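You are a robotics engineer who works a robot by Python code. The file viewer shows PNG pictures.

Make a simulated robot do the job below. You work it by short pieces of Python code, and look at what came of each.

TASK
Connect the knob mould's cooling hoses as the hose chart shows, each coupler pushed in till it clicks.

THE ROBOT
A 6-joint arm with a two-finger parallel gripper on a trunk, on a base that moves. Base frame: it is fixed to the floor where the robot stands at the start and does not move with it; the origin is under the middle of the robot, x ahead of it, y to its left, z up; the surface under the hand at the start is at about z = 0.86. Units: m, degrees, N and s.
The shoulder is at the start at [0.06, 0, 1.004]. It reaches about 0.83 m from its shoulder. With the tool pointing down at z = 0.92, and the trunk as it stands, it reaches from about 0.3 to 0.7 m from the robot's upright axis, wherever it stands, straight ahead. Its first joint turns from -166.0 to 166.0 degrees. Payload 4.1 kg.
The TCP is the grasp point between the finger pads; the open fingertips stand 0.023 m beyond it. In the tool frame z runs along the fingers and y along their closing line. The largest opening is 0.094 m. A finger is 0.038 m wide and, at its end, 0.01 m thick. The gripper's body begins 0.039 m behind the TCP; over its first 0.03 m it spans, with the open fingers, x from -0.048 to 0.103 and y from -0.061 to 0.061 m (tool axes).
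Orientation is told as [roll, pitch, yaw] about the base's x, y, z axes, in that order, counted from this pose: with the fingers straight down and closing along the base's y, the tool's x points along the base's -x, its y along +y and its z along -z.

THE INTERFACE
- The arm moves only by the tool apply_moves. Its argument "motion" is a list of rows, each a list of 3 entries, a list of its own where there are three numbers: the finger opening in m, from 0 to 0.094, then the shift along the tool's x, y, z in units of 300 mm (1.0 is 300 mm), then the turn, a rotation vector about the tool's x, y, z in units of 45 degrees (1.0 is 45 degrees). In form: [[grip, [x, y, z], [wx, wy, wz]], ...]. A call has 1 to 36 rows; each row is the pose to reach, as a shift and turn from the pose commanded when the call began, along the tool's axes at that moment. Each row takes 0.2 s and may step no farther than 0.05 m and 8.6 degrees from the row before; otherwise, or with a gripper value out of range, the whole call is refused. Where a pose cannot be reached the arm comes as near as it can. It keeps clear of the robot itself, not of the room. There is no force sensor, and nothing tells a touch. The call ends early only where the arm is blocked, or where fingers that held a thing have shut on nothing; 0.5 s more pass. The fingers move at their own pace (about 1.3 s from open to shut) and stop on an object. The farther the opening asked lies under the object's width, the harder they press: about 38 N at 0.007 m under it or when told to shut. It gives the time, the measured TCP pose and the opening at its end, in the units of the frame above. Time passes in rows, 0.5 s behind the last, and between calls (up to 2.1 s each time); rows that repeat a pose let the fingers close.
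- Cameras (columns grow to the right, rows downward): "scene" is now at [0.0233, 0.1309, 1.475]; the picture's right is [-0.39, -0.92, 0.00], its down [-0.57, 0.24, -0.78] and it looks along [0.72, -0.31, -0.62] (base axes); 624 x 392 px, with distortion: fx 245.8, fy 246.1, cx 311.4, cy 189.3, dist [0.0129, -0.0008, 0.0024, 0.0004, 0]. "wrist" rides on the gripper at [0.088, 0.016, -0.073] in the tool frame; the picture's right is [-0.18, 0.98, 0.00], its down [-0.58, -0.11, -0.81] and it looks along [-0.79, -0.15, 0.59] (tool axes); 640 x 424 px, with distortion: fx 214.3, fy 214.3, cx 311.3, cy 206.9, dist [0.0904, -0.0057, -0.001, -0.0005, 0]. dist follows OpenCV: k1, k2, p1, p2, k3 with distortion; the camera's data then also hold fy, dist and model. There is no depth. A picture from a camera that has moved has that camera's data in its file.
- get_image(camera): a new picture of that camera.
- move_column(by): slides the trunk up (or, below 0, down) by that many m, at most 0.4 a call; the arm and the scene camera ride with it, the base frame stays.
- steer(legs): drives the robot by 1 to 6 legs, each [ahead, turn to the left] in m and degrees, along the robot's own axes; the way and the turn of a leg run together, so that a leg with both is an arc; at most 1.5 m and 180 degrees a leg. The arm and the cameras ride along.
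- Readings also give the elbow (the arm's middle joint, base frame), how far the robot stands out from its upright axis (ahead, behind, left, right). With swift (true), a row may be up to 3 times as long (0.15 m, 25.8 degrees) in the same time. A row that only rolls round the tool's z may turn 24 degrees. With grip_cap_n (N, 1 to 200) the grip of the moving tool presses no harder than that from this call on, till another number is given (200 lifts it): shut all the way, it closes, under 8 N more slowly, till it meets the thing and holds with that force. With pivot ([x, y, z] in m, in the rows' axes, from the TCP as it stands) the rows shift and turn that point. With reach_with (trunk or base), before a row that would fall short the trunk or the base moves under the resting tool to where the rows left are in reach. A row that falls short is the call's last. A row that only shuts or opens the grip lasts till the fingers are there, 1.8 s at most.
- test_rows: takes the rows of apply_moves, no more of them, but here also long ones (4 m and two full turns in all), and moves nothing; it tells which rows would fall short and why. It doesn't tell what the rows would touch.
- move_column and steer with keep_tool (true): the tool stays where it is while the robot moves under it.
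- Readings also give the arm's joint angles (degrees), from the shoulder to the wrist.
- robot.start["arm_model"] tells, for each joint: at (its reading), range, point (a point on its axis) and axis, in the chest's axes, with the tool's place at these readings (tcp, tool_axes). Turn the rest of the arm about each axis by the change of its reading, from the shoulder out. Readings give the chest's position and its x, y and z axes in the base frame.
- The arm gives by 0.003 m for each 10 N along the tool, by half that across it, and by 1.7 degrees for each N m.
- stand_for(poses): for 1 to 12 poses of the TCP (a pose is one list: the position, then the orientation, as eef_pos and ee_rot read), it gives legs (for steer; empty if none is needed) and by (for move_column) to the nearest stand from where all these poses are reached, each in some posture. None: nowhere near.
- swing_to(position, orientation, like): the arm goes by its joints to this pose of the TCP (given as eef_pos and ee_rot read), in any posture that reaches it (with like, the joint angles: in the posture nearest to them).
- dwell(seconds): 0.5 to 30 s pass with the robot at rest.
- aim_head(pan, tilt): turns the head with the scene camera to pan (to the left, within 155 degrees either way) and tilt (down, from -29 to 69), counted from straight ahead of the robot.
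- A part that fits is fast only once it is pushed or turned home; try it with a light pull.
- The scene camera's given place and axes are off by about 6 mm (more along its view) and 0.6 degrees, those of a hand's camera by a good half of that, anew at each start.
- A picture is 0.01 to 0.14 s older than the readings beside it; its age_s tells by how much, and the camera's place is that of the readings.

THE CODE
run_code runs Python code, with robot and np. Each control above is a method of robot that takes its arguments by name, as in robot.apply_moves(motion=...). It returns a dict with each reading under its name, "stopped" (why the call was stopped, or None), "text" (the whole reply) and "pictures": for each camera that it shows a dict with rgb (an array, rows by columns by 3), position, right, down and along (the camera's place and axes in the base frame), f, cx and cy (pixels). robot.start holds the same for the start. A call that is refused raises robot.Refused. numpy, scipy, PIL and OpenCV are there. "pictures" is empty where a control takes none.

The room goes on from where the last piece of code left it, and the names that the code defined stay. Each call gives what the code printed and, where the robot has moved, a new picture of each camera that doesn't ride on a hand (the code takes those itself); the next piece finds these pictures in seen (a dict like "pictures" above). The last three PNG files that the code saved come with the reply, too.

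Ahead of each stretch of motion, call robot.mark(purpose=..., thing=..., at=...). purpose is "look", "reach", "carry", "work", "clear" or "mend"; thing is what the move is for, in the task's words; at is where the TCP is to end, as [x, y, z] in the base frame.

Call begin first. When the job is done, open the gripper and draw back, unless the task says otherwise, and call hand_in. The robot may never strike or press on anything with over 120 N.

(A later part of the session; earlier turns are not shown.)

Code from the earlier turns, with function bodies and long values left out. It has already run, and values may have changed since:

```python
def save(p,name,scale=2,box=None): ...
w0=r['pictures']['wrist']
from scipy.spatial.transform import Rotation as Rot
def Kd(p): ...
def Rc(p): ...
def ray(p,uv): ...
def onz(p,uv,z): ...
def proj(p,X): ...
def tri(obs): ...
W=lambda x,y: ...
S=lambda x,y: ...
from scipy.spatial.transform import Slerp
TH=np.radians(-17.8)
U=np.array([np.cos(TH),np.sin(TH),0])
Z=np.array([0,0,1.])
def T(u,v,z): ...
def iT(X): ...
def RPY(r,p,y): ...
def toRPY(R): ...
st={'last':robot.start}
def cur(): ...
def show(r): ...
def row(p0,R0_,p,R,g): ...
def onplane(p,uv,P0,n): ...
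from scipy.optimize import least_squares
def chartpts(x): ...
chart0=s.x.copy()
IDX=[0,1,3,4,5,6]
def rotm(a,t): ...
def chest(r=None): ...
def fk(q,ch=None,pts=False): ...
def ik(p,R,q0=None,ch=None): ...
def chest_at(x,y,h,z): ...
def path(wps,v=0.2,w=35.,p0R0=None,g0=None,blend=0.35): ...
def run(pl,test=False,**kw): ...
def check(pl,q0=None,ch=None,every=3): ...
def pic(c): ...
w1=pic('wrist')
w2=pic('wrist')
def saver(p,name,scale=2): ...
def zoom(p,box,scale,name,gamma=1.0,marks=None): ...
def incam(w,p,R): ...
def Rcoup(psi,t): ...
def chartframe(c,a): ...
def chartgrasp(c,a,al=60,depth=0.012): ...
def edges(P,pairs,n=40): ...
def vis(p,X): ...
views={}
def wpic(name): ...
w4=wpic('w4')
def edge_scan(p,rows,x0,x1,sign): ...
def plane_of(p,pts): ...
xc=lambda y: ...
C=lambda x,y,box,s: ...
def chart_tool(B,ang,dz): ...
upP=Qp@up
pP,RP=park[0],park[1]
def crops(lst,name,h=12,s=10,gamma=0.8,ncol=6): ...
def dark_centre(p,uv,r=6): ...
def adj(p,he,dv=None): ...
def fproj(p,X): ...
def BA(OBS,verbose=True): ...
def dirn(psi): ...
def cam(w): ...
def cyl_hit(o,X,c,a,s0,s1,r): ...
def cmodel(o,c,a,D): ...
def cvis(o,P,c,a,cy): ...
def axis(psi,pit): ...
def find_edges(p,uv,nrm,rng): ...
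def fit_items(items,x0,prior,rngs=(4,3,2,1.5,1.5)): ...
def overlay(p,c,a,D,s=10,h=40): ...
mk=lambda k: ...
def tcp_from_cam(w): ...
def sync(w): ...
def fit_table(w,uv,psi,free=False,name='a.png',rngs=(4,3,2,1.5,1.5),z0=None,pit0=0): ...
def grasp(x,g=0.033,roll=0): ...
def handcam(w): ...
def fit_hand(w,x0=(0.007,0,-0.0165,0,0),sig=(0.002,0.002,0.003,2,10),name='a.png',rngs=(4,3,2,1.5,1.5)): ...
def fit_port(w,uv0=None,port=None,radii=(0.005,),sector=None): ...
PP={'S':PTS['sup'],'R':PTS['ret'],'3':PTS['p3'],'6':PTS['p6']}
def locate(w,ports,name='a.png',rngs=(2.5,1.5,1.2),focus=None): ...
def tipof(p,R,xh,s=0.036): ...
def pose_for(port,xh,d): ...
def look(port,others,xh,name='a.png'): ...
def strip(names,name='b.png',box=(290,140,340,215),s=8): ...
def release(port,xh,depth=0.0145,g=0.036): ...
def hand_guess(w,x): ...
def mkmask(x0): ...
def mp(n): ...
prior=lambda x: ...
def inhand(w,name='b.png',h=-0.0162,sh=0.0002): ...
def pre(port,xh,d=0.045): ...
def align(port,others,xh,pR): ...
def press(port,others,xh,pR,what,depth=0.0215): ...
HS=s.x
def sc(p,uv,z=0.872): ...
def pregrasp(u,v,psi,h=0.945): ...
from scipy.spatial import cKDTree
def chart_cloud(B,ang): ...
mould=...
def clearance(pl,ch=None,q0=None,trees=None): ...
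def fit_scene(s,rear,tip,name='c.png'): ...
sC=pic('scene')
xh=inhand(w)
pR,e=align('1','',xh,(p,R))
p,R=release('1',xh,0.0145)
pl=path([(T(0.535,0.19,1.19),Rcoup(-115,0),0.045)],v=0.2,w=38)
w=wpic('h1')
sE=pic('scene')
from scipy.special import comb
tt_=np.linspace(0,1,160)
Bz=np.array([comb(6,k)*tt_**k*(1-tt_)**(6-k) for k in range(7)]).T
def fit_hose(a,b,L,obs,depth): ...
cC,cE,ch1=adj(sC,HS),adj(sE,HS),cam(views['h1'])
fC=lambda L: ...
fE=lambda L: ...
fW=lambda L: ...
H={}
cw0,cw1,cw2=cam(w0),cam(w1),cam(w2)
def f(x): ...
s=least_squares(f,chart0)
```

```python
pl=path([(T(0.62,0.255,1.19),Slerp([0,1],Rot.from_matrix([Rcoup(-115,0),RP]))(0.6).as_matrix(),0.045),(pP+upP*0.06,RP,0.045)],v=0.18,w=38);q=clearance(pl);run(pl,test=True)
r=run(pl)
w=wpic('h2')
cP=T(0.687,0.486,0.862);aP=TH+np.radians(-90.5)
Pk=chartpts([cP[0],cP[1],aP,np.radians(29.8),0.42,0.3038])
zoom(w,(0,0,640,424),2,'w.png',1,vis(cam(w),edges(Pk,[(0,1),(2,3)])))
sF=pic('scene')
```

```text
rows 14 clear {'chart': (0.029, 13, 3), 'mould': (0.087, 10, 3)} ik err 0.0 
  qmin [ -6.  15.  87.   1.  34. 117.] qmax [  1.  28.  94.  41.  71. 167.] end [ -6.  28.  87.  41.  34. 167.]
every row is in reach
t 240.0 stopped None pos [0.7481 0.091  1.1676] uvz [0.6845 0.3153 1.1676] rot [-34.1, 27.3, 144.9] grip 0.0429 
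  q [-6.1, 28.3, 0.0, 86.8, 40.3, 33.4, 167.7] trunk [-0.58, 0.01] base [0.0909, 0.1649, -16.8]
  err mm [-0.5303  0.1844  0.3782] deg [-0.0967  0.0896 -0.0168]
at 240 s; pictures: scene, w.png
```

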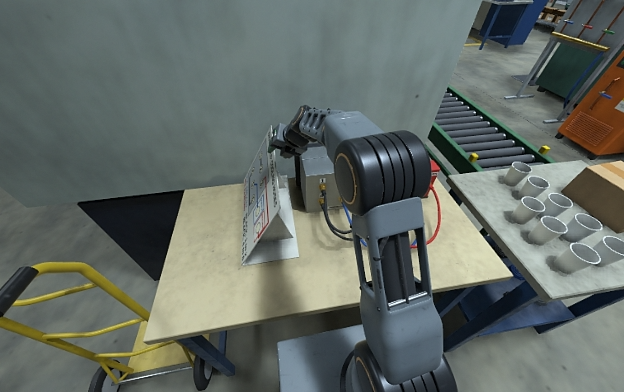

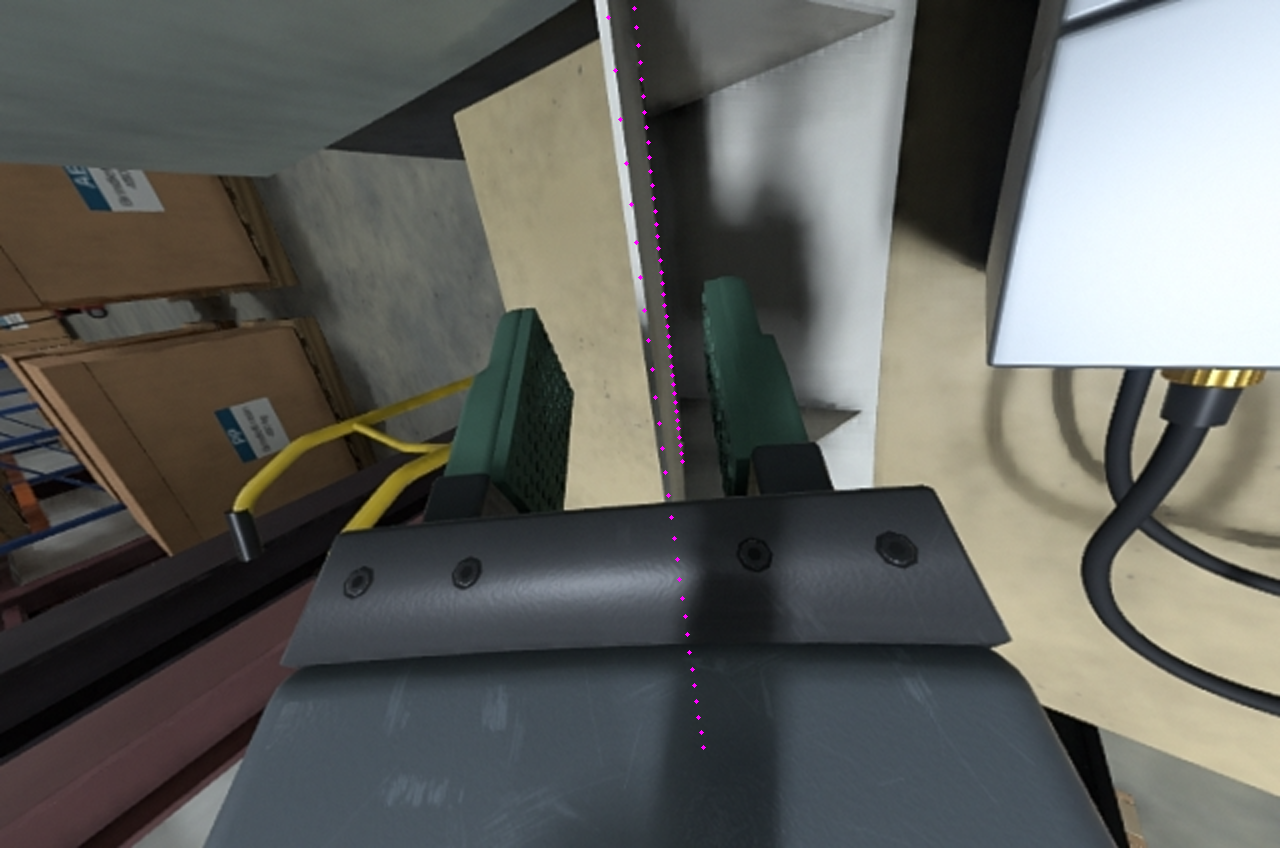

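```python
pl=path([(pP,RP,0.02)],v=0.08,g0=0.02)+[(pP,RP,0.0)]*6
r=run(pl)
w=wpic('h3');save(w,'w.png')
print([iT(onz(cam(views['h2']),W(*a),0.865)) for a in [(916,4),(874,484),(893,14),(859,411)]])
def chart_pose(c,ang,dz):
    Q=rotm(Z,TH+np.radians(ang)-aP);return T(c[0],c[1],0.862)+Q@(pP-cP)+Z*dz,Q@RP
def from_tip(tip,ang): return iT(T(tip[0],tip[1],0)+dirn(ang+90)*0.126-dirn(ang)*0.179)[:2]
Hall=np.vstack(list(H.values()));Hl=sum([[k]*160 for k in H],[])
def cloud_local():
    upv=np.array([np.sin(np.radians(29.8)),0,np.cos(np.radians(29.8))]);n=np.array([1.,0,0]);t=np.array([0,1.,0])
    P=[t*a+upv*b for a in np.linspace(-0.21,0.21,85) for b in np.linspace(0,0.304,61)]+[t*a+n*b+Z*0.003 for a in np.linspace(-0.21,0.21,85) for b in np.linspace(0,0.192,40)]
    P+=[t*sg*0.126+n*0.179*a+upv*0.238*b for sg in (1,-1) for a in np.linspace(0,1,41) for b in np.linspace(0,1,41) if a+b<=1.001]
    return np.array(P)
CL=cloud_local();CLt=((cP+CL@rotm(Z,aP).T)-pP)@RP
deck=np.array([T(0.222,v,z) for v in np.arange(-0.02,0.39,0.01) for z in np.arange(0.88,0.995,0.01)])
def chart_check(pl):
    q=None
    for i,a in enumerate(pl):
        if i%2 and i<len(pl)-1: continue
        X=a[0]+CLt@a[1].T;t=cKDTree(X);q,e=ik(a[0],a[1],q);J=fk(q,None,True)[2]
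        arm=min((t.query([J[1]+(J[2]-J[1])*s for s in np.linspace(0,1,7)])[0]-0.08).min(),(t.query([J[3]+(J[4]-J[3])*s for s in np.linspace(-0.3,1,9)])[0]-0.055).min())
        print(i,iT(a[0]),np.round(q[IDX]),round(e,1),{k:round(float(t.query(v)[0].min()-0.005),3) for k,v in H.items()},'mould',round(t.query(mould)[0].min(),3),'deck',round(t.query(deck)[0].min(),3),'arm',round(arm,3))
way=[((0.68,0.488),-90,0.02),((0.58,0.49),-75,0.025),(from_tip((0.475,0.24),-55),-55,0.02),(from_tip((0.455,0.15),-40),-40,0.008),(from_tip((0.458,0.105),-34),-34,0.002)]
pl=path([(*chart_pose(*a),0.0) for a in way],v=0.08,w=24);chart_check(pl)
```

```text
t 243.5 stopped None pos [0.759  0.1197 1.1151] uvz [0.6861 0.346  1.1151] rot [-34.0, 27.4, 145.0] grip 0.0029 
  q [-9.4, 33.0, 0.0, 88.8, 45.8, 26.5, 162.9] trunk [-0.58, 0.01] base [0.0909, 0.1649, -16.8]
  err mm [ 1.0745  0.8426 -0.1603] deg [-0.2268  0.0587  0.0371]
[array([0.8173, 0.295 , 0.865 ]), array([0.4913, 0.2942, 0.865 ]), array([0.8173, 0.3059, 0.865 ]), array([0.5601, 0.3075, 0.865 ])]
0 [0.6839 0.3455 1.1189] [ -9.  32.  89.  46.  27. 163.] 0.0 {'blue': 0.195, 'red': 0.293, '46': 0.12, '12': 0.141} mould 0.051 deck 0.253 arm 0.081
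2 [0.6691 0.3482 1.1361] [ -9.  29.  91.  46.  30. 161.] 0.0 {'blue': 0.189, 'red': 0.284, '46': 0.112, '12': 0.131} mould 0.054 deck 0.236 arm 0.081
4 [0.638  0.3514 1.1385] [ -9.  25.  96.  51.  34. 150.] 0.0 {'blue': 0.181, 'red': 0.27, '46': 0.104, '12': 0.119} mould 0.06 deck 0.196 arm 0.081
6 [0.6079 0.3514 1.1391] [ -8.  22. 101.  54.  39. 141.] 0.0 {'blue': 0.168, 'red': 0.251, '46': 0.096, '12': 0.108} mould 0.069 deck 0.15 arm 0.081
8 [0.5793 0.3472 1.1372] [ -6.  21. 104.  55.  45. 131.] 0.0 {'blue': 0.147, 'red': 0.223, '46': 0.084, '12': 0.093} mould 0.079 deck 0.107 arm 0.081
10 [0.5544 0.3358 1.1343] [ -4.  19. 107.  54.  52. 123.] 0.0 {'blue': 0.12, 'red': 0.193, '46': 0.07, '12': 0.075} mould 0.087 deck 0.08 arm 0.081
12 [0.5353 0.3131 1.1303] [ -1.  18. 109.  53.  57. 117.] 0.0 {'blue': 0.094, 'red': 0.165, '46': 0.055, '12': 0.058} mould 0.085 deck 0.063 arm 0.081
14 [0.5178 0.2873 1.1261] [  3.  18. 111.  50.  62. 111.] 0.0 {'blue': 0.068, 'red': 0.136, '46': 0.043, '12': 0.045} mould 0.084 deck 0.05 arm 0.081
16 [0.504  0.26   1.1217] [  7.  18. 111.  47.  66. 105.] 0.0 {'blue': 0.042, 'red': 0.108, '46': 0.034, '12': 0.039} mould 0.083 deck 0.043 arm 0.081
18 [0.4973 0.2339 1.1178] [ 10.  19. 110.  44.  70. 100.] 0.0 {'blue': 0.019, 'red': 0.082, '46': 0.03, '12': 0.04} mould 0.079 deck 0.043 arm 0.081
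19 [0.4964 0.2301 1.1173] [ 11.  19. 110.  44.  71. 100.] 0.0 {'blue': 0.016, 'red': 0.079, '46': 0.03, '12': 0.041} mould 0.079 deck 0.043 arm 0.081
at 244 s; pictures: scene, w.png
```

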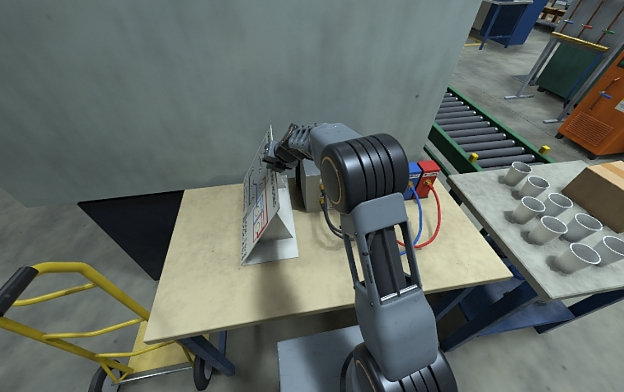

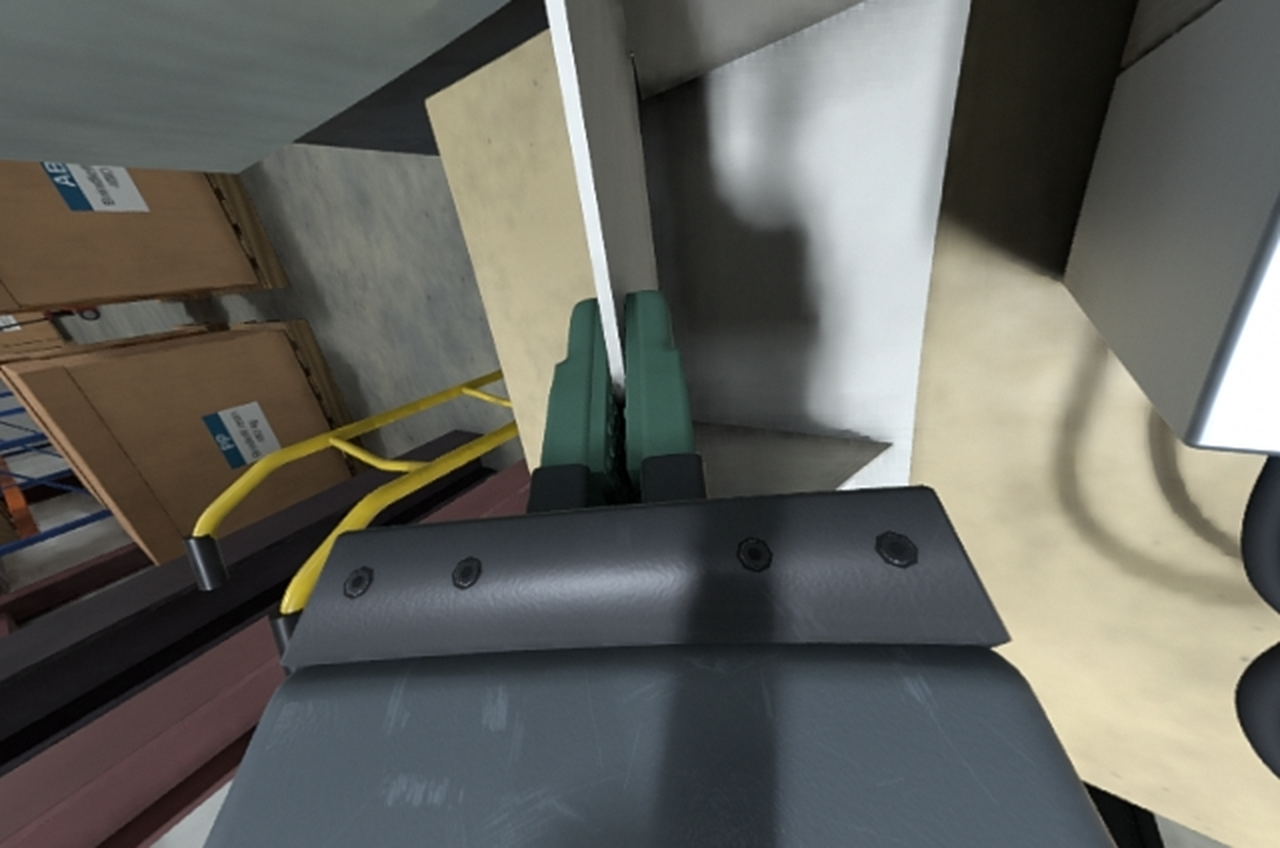

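```python
FIN=((0.4225,0.2265),-21)
robot.mark(purpose='carry',thing='hose chart back to its place',at=chart_pose(*FIN,0)[0].tolist())
r=run(path([(*chart_pose((0.685,0.486),-90.5,0.016),0.0)],v=0.04))
w=wpic('h4')
d=np.abs(w['rgb'][20:140,265:330].astype(float)-views['h3']['rgb'][20:140,265:330]).mean();print(d)
e_a=edge_scan(views['h3'],range(10,140,20),lambda y:274+y*0.17,lambda y:292+y*0.17,-1);e_b=edge_scan(w,range(10,140,20),lambda y:274+y*0.17,lambda y:292+y*0.17,-1);print((e_b-e_a)[:,0])
if r['grip_width']<0.0035 and np.abs((e_b-e_a)[:,0]).mean()<1.5:
    r=run(path([(*chart_pose(*a),0.0) for a in way[1:]],v=0.07,w=22))
    w=wpic('h5')
save(w,'w.png');sF=pic('scene');save(sF,'s.png',3)
```

```text
t 244.7 stopped None pos [0.756  0.1203 1.1308] uvz [0.683  0.3456 1.1308] rot [-33.9, 27.5, 144.9] grip 0.0029 
  q [-9.5, 31.3, 0.0, 88.5, 42.9, 27.9, 166.2] trunk [-0.58, 0.01] base [0.0909, 0.1649, -16.8]
  err mm [ 0.0347  0.4968 -0.4603] deg [-0.3569  0.0281 -0.1091]
7.3807264957264955
[-0.0122 -0.0095  0.014  -0.0059 -0.0593 -0.0089 -0.0092]
t 249.4 stopped None pos [0.5432 0.0666 1.1172] uvz [0.4968 0.2295 1.1172] rot [-33.8, 27.2, -158.4] grip 0.0029 
  q [10.6, 19.0, 0.0, 110.2, 43.6, 70.7, 99.7] trunk [-0.58, 0.01] base [0.0909, 0.1649, -16.8]
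  err mm [ 0.4279 -0.6807 -0.0603] deg [-0.4128 -0.036   0.0459]
at 249 s; pictures: scene, w.png, s.png
```

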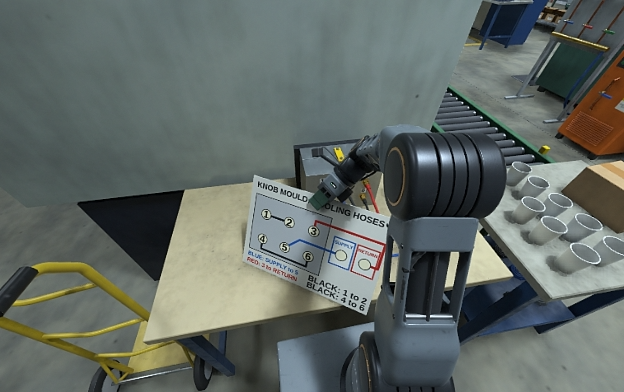

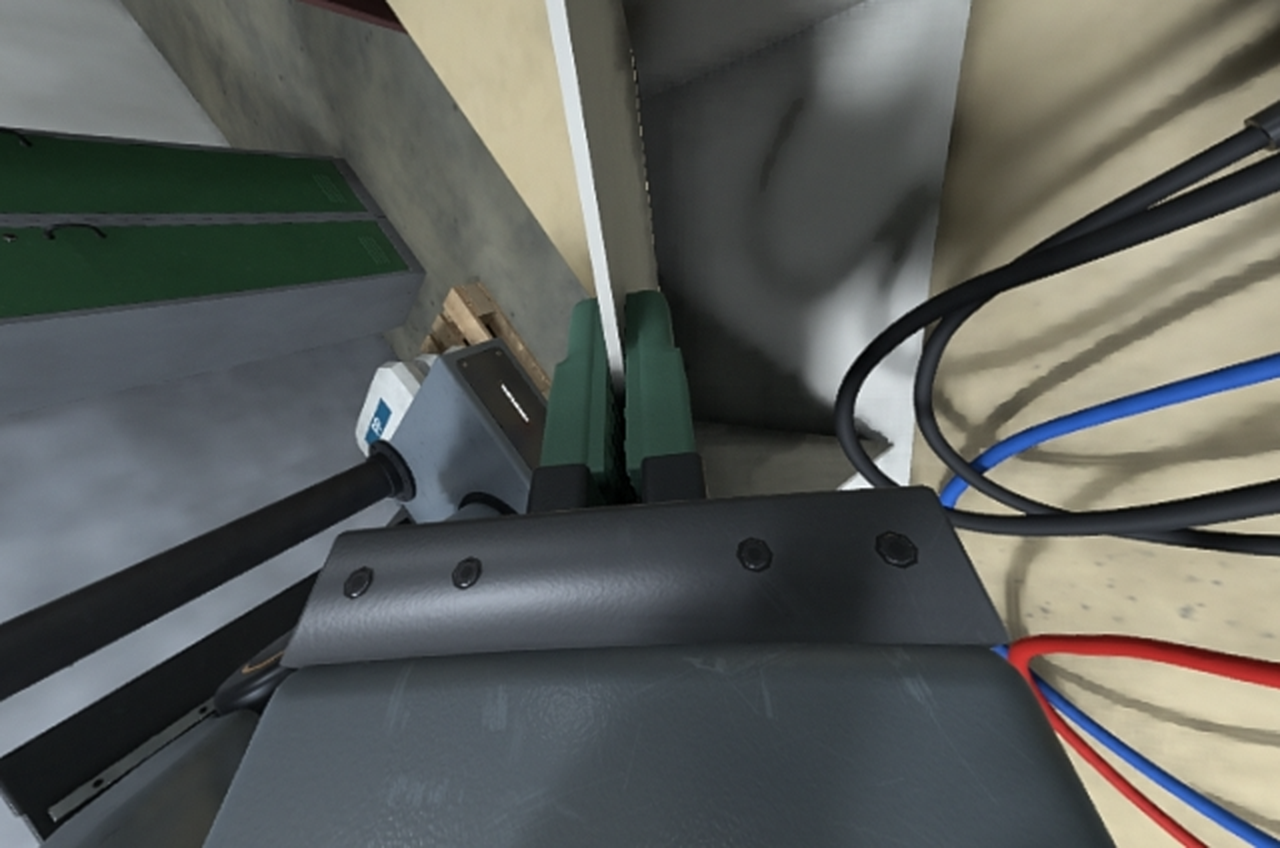

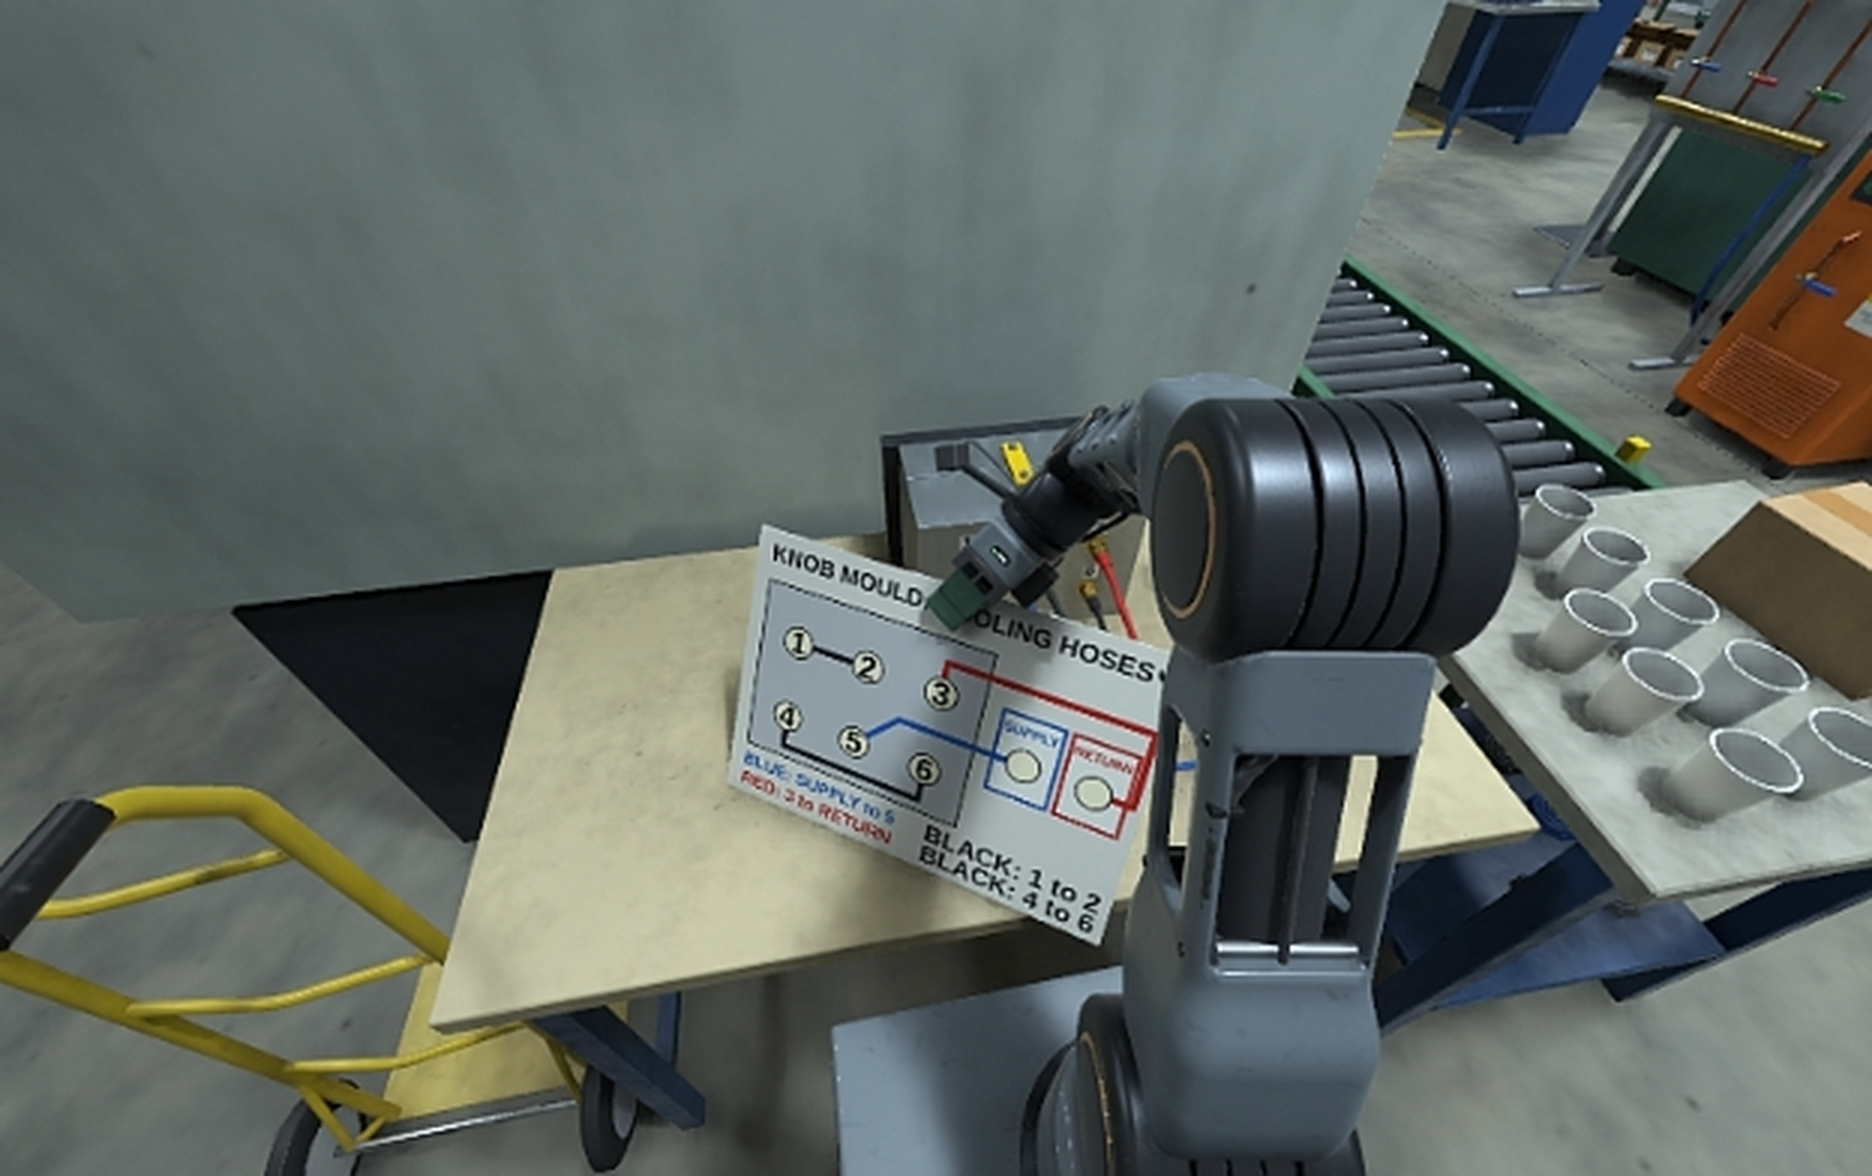

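```python
import inspect
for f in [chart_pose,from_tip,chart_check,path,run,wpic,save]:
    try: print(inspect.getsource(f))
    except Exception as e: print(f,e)
print(FIN, way)
w=wpic('w0'); s=pic('scene'); save(s,'s0',3)
print(cur())
```

```text
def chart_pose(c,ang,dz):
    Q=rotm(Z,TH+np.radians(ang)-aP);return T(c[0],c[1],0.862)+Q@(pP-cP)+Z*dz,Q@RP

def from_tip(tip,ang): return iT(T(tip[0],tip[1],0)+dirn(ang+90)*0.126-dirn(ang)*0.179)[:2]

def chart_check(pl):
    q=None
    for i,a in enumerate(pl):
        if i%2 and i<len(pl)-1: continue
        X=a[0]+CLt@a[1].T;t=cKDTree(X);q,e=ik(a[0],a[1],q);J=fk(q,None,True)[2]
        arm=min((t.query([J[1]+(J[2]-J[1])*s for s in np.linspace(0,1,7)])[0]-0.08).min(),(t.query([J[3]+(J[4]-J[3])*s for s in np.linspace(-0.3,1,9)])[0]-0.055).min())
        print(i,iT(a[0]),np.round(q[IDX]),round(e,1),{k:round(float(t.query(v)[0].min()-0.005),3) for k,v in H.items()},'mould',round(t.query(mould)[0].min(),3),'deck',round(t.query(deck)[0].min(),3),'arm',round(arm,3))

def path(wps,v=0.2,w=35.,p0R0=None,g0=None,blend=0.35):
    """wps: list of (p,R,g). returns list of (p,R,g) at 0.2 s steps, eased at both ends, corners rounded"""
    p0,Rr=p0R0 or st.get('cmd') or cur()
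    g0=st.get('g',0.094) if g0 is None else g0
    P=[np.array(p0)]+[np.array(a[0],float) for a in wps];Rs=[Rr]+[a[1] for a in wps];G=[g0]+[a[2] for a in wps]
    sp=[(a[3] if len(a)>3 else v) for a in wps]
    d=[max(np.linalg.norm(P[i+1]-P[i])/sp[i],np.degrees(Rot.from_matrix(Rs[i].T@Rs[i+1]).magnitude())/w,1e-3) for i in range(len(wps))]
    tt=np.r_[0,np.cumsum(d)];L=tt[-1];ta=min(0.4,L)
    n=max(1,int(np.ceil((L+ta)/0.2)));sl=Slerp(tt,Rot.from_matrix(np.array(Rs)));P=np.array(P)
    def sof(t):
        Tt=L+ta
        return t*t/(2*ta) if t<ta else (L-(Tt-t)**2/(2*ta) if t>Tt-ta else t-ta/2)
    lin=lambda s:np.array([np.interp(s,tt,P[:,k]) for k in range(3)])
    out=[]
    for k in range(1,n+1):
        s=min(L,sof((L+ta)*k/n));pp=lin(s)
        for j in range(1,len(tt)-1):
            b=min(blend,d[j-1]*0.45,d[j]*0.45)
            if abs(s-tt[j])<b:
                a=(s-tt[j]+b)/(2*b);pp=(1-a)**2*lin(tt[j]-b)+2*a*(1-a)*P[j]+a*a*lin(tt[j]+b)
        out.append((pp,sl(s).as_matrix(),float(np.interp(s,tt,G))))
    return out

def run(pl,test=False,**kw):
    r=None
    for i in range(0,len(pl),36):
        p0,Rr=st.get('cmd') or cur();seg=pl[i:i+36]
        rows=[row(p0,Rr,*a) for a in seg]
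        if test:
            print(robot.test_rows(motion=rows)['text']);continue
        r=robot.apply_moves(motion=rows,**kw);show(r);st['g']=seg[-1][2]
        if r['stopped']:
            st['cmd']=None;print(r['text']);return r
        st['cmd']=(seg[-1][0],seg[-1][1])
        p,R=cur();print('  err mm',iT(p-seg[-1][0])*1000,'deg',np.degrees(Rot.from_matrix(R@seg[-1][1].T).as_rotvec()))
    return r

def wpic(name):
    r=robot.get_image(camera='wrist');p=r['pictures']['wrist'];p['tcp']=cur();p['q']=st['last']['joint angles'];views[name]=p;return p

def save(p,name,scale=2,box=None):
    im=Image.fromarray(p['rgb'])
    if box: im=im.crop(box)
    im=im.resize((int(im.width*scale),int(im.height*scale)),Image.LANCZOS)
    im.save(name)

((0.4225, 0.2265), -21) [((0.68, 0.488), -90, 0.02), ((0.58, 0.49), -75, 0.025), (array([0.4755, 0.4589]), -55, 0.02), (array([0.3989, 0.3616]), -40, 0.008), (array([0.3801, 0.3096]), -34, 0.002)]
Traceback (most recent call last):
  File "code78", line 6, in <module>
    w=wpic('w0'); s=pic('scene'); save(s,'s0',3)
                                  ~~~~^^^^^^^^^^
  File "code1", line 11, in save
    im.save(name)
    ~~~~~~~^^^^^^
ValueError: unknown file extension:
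at 249 s; pictures: none, as the robot has not moved
```

```python
save(s,'s0.png',3); save(w,'w0.png',2)
wl=[(from_tip((0.48,0.06),-28),-28,0.0005),(from_tip((0.51,0.047),-24),-24,0),(*FIN,0)]
pl=path([(*chart_pose(*a),0.0) for a in wl],v=0.03,w=12)
print(len(pl)); chart_check(pl); run(pl,test=True)
print(wl)
```

```text
18
0 [0.4967 0.2287 1.1172] [ 11.  19. 110.  44.  71. 100.] 0.0 {'blue': 0.014, 'red': 0.077, '46': 0.03, '12': 0.041} mould 0.078 deck 0.043 arm 0.081
2 [0.4988 0.2187 1.1168] [ 12.  20. 108.  42.  73.  98.] 0.0 {'blue': 0.002, 'red': 0.066, '46': 0.029, '12': 0.04} mould 0.074 deck 0.048 arm 0.081
4 [0.5012 0.2071 1.1164] [ 13.  22. 107.  41.  75.  97.] 0.0 {'blue': -0.004, 'red': 0.055, '46': 0.025, '12': 0.041} mould 0.069 deck 0.053 arm 0.081
6 [0.5038 0.1957 1.116 ] [ 14.  23. 105.  40.  77.  96.] 0.0 {'blue': -0.004, 'red': 0.045, '46': 0.022, '12': 0.043} mould 0.064 deck 0.059 arm 0.081
8 [0.5096 0.1867 1.1157] [ 15.  25. 102.  38.  79.  95.] 0.0 {'blue': -0.004, 'red': 0.04, '46': 0.017, '12': 0.044} mould 0.059 deck 0.068 arm 0.081
10 [0.5194 0.1807 1.1154] [15. 27. 98. 37. 81. 94.] 0.0 {'blue': -0.004, 'red': 0.04, '46': 0.009, '12': 0.041} mould 0.051 deck 0.082 arm 0.081
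12 [0.5304 0.1771 1.1153] [15. 29. 94. 36. 83. 94.] 0.0 {'blue': -0.004, 'red': 0.041, '46': -0.0, '12': 0.032} mould 0.043 deck 0.097 arm 0.081
14 [0.542  0.176  1.1153] [15. 32. 91. 36. 84. 94.] 0.0 {'blue': -0.004, 'red': 0.043, '46': -0.004, '12': 0.021} mould 0.035 deck 0.111 arm 0.081
16 [0.5523 0.1754 1.1153] [15. 34. 87. 35. 86. 94.] 0.0 {'blue': -0.004, 'red': 0.039, '46': -0.004, '12': 0.012} mould 0.027 deck 0.124 arm 0.081
17 [0.5537 0.1753 1.1153] [14. 34. 87. 35. 86. 94.] 0.0 {'blue': -0.003, 'red': 0.039, '46': -0.004, '12': 0.011} mould 0.026 deck 0.126 arm 0.081
every row is in reach
[(array([0.3811, 0.2553]), -28, 0.0005), (array([0.3977, 0.2349]), -24, 0), ((0.4225, 0.2265), -21, 0)]
at 249 s; pictures: scene, s0.png, w0.png
```

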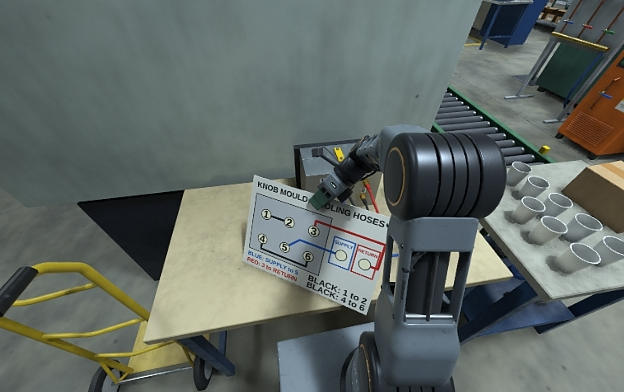

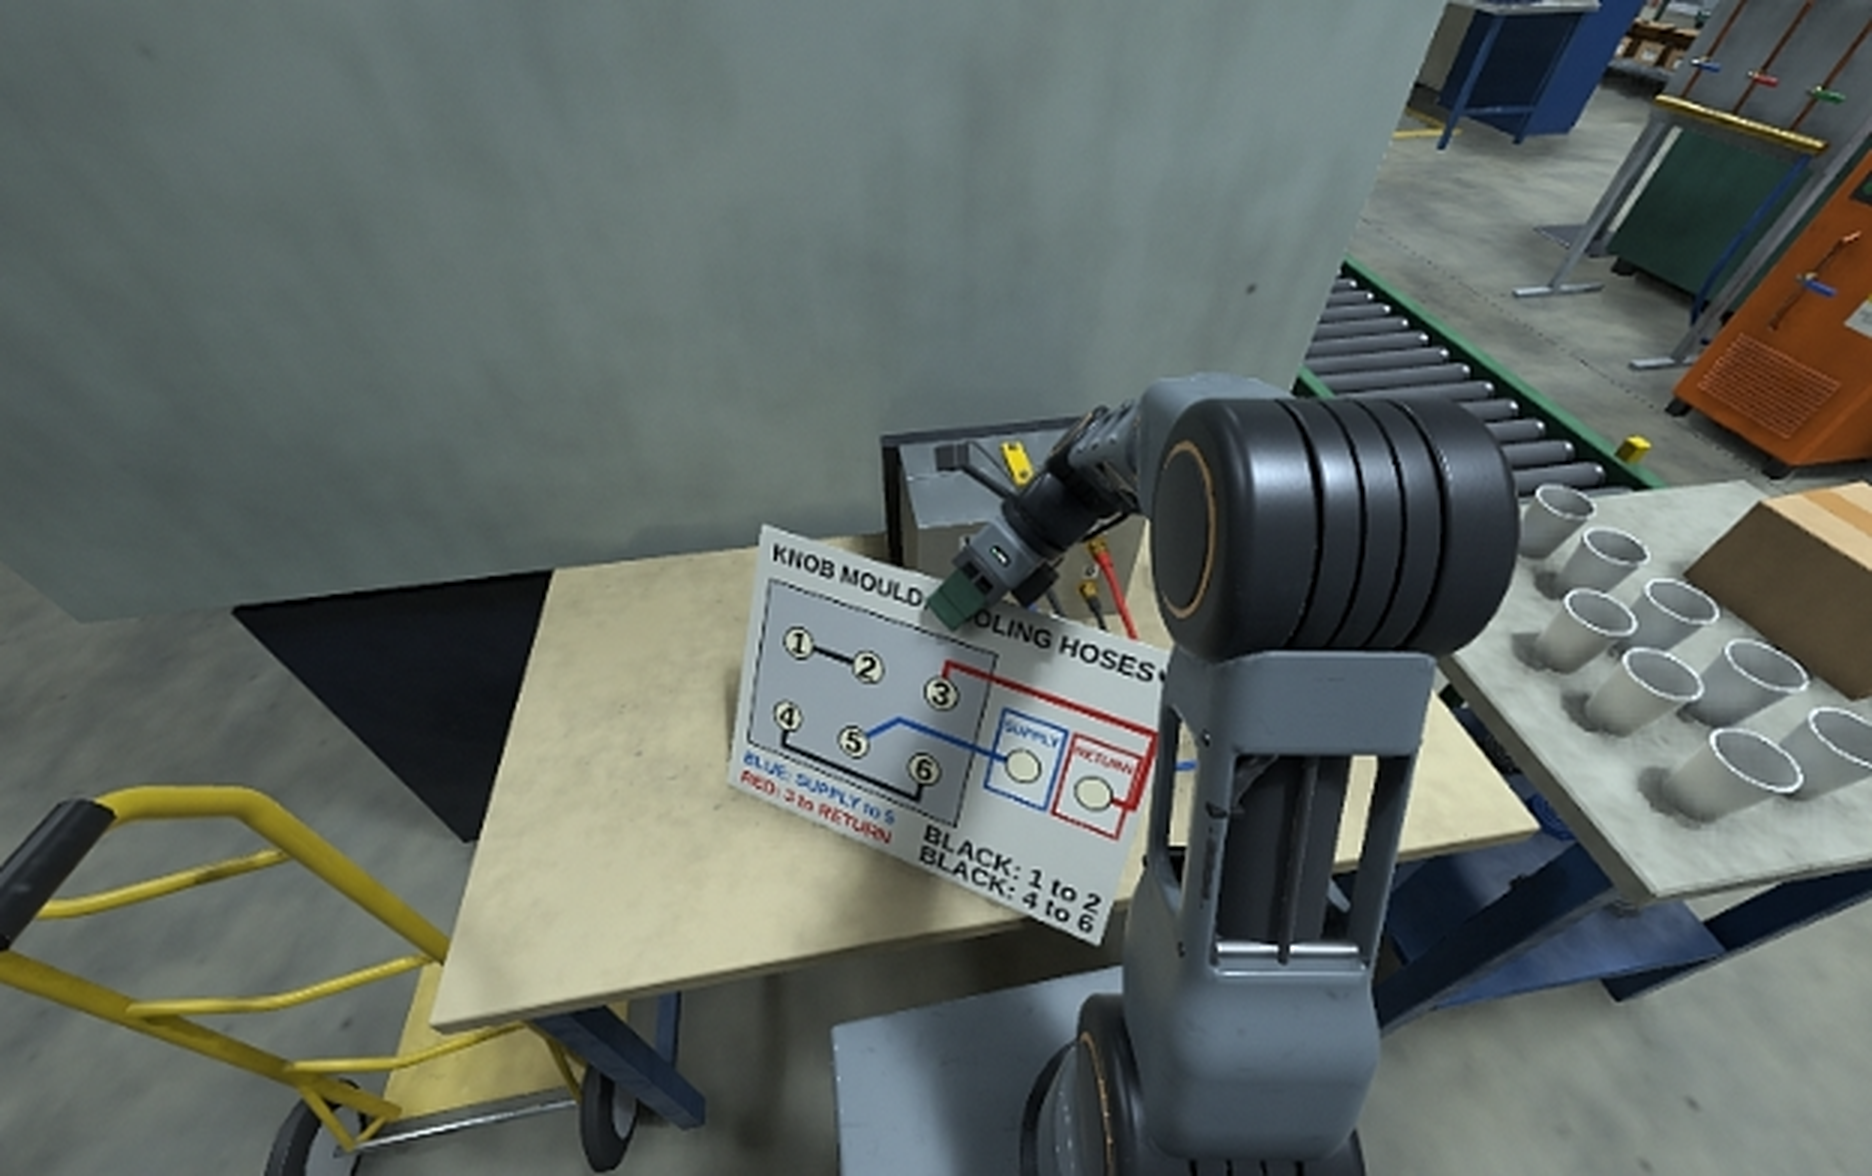

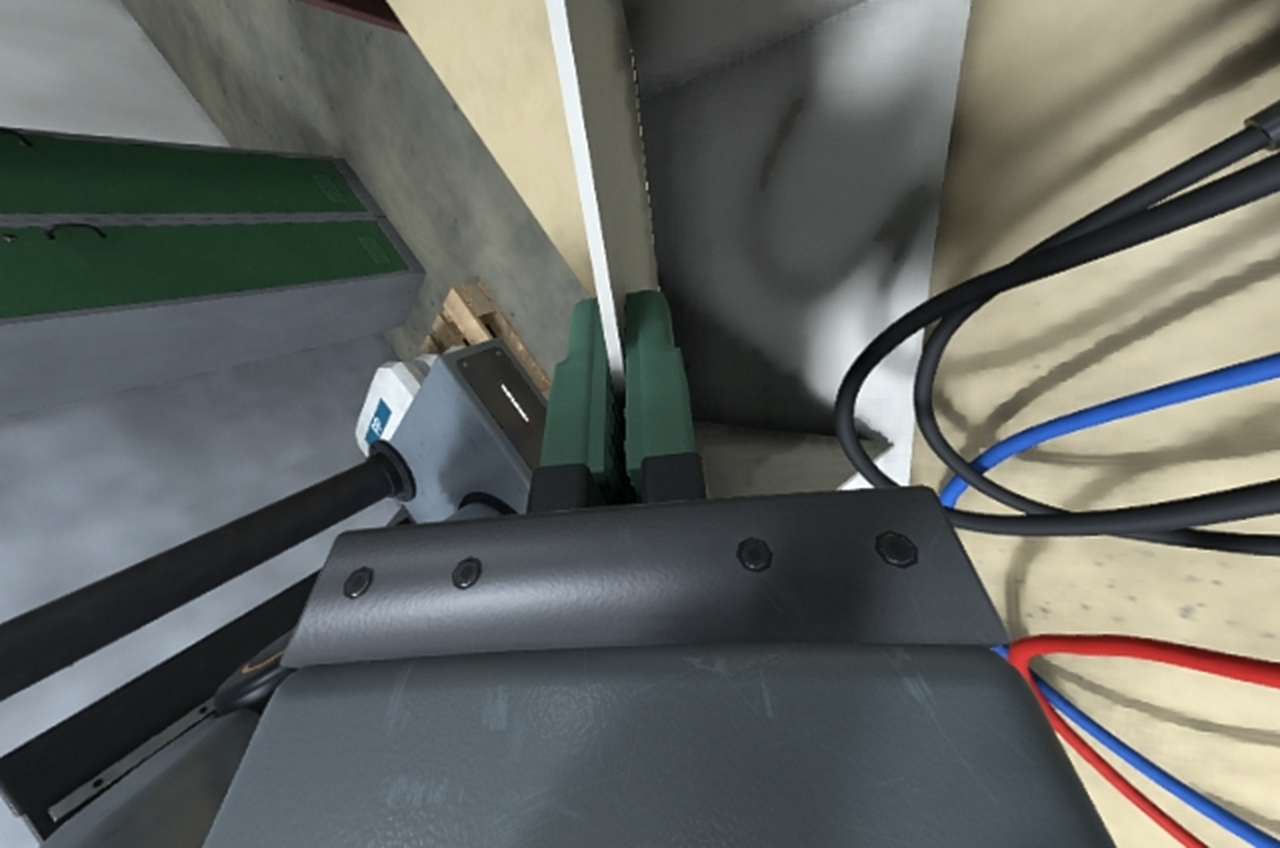

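```python
robot.mark(purpose='carry',thing='hose chart',at=[float(x) for x in chart_pose(*FIN,0)[0]])
pl=path([(*chart_pose(*a),0.0) for a in wl[:2]],v=0.03,w=12)
r=run(pl)
w=wpic('w1'); save(w,'w1.png',2)
```

```text
t 252.7 stopped None pos [0.5568 0.0078 1.1166] uvz [0.5278 0.1776 1.1166] rot [-33.9, 27.2, -148.5] grip 0.0029 
  q [15.3, 28.6, 0.0, 95.7, 36.3, 82.0, 93.8] trunk [-0.58, 0.01] base [0.0909, 0.1649, -16.8]
  err mm [1.6666 0.7231 1.3397] deg [-0.3246 -0.0604 -0.0083]
at 253 s; pictures: scene, w1.png
```

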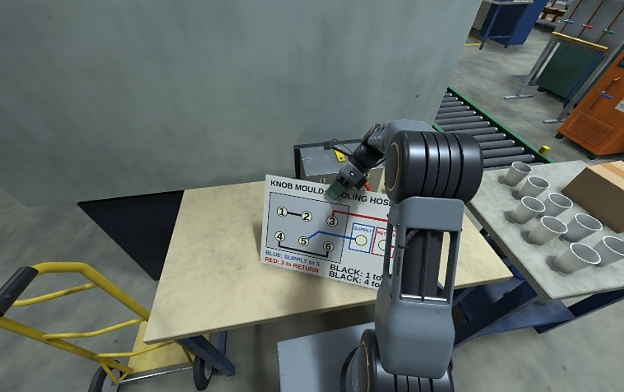

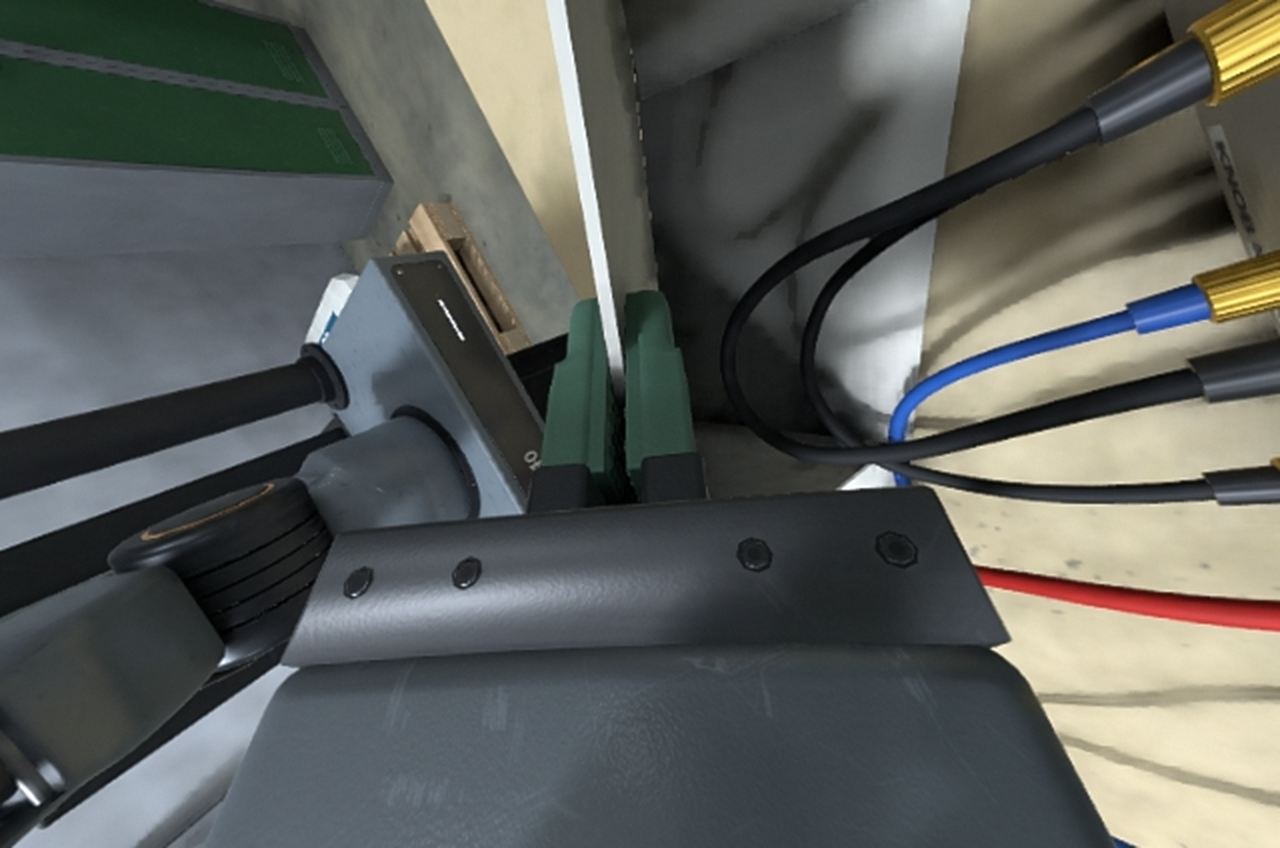

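```python
pl=path([(*chart_pose(*a),0.0) for a in wl[2:]],v=0.03,w=12)
r=run(pl)
w=wpic('w2'); save(w,'w2.png',2); s=pic('scene'); save(s,'s2.png',3)
```

```text
t 254.3 stopped None pos [ 0.5821 -0.0023  1.1165] uvz [0.5549 0.1758 1.1165] rot [-33.9, 27.5, -145.2] grip 0.0029 
  q [14.4, 34.0, 0.0, 86.9, 35.3, 85.8, 94.1] trunk [-0.58, 0.01] base [0.0909, 0.1649, -16.8]
  err mm [1.2078 0.4554 1.2397] deg [-0.1502 -0.3249  0.2909]
at 254 s; pictures: scene, w2.png, s2.png
```

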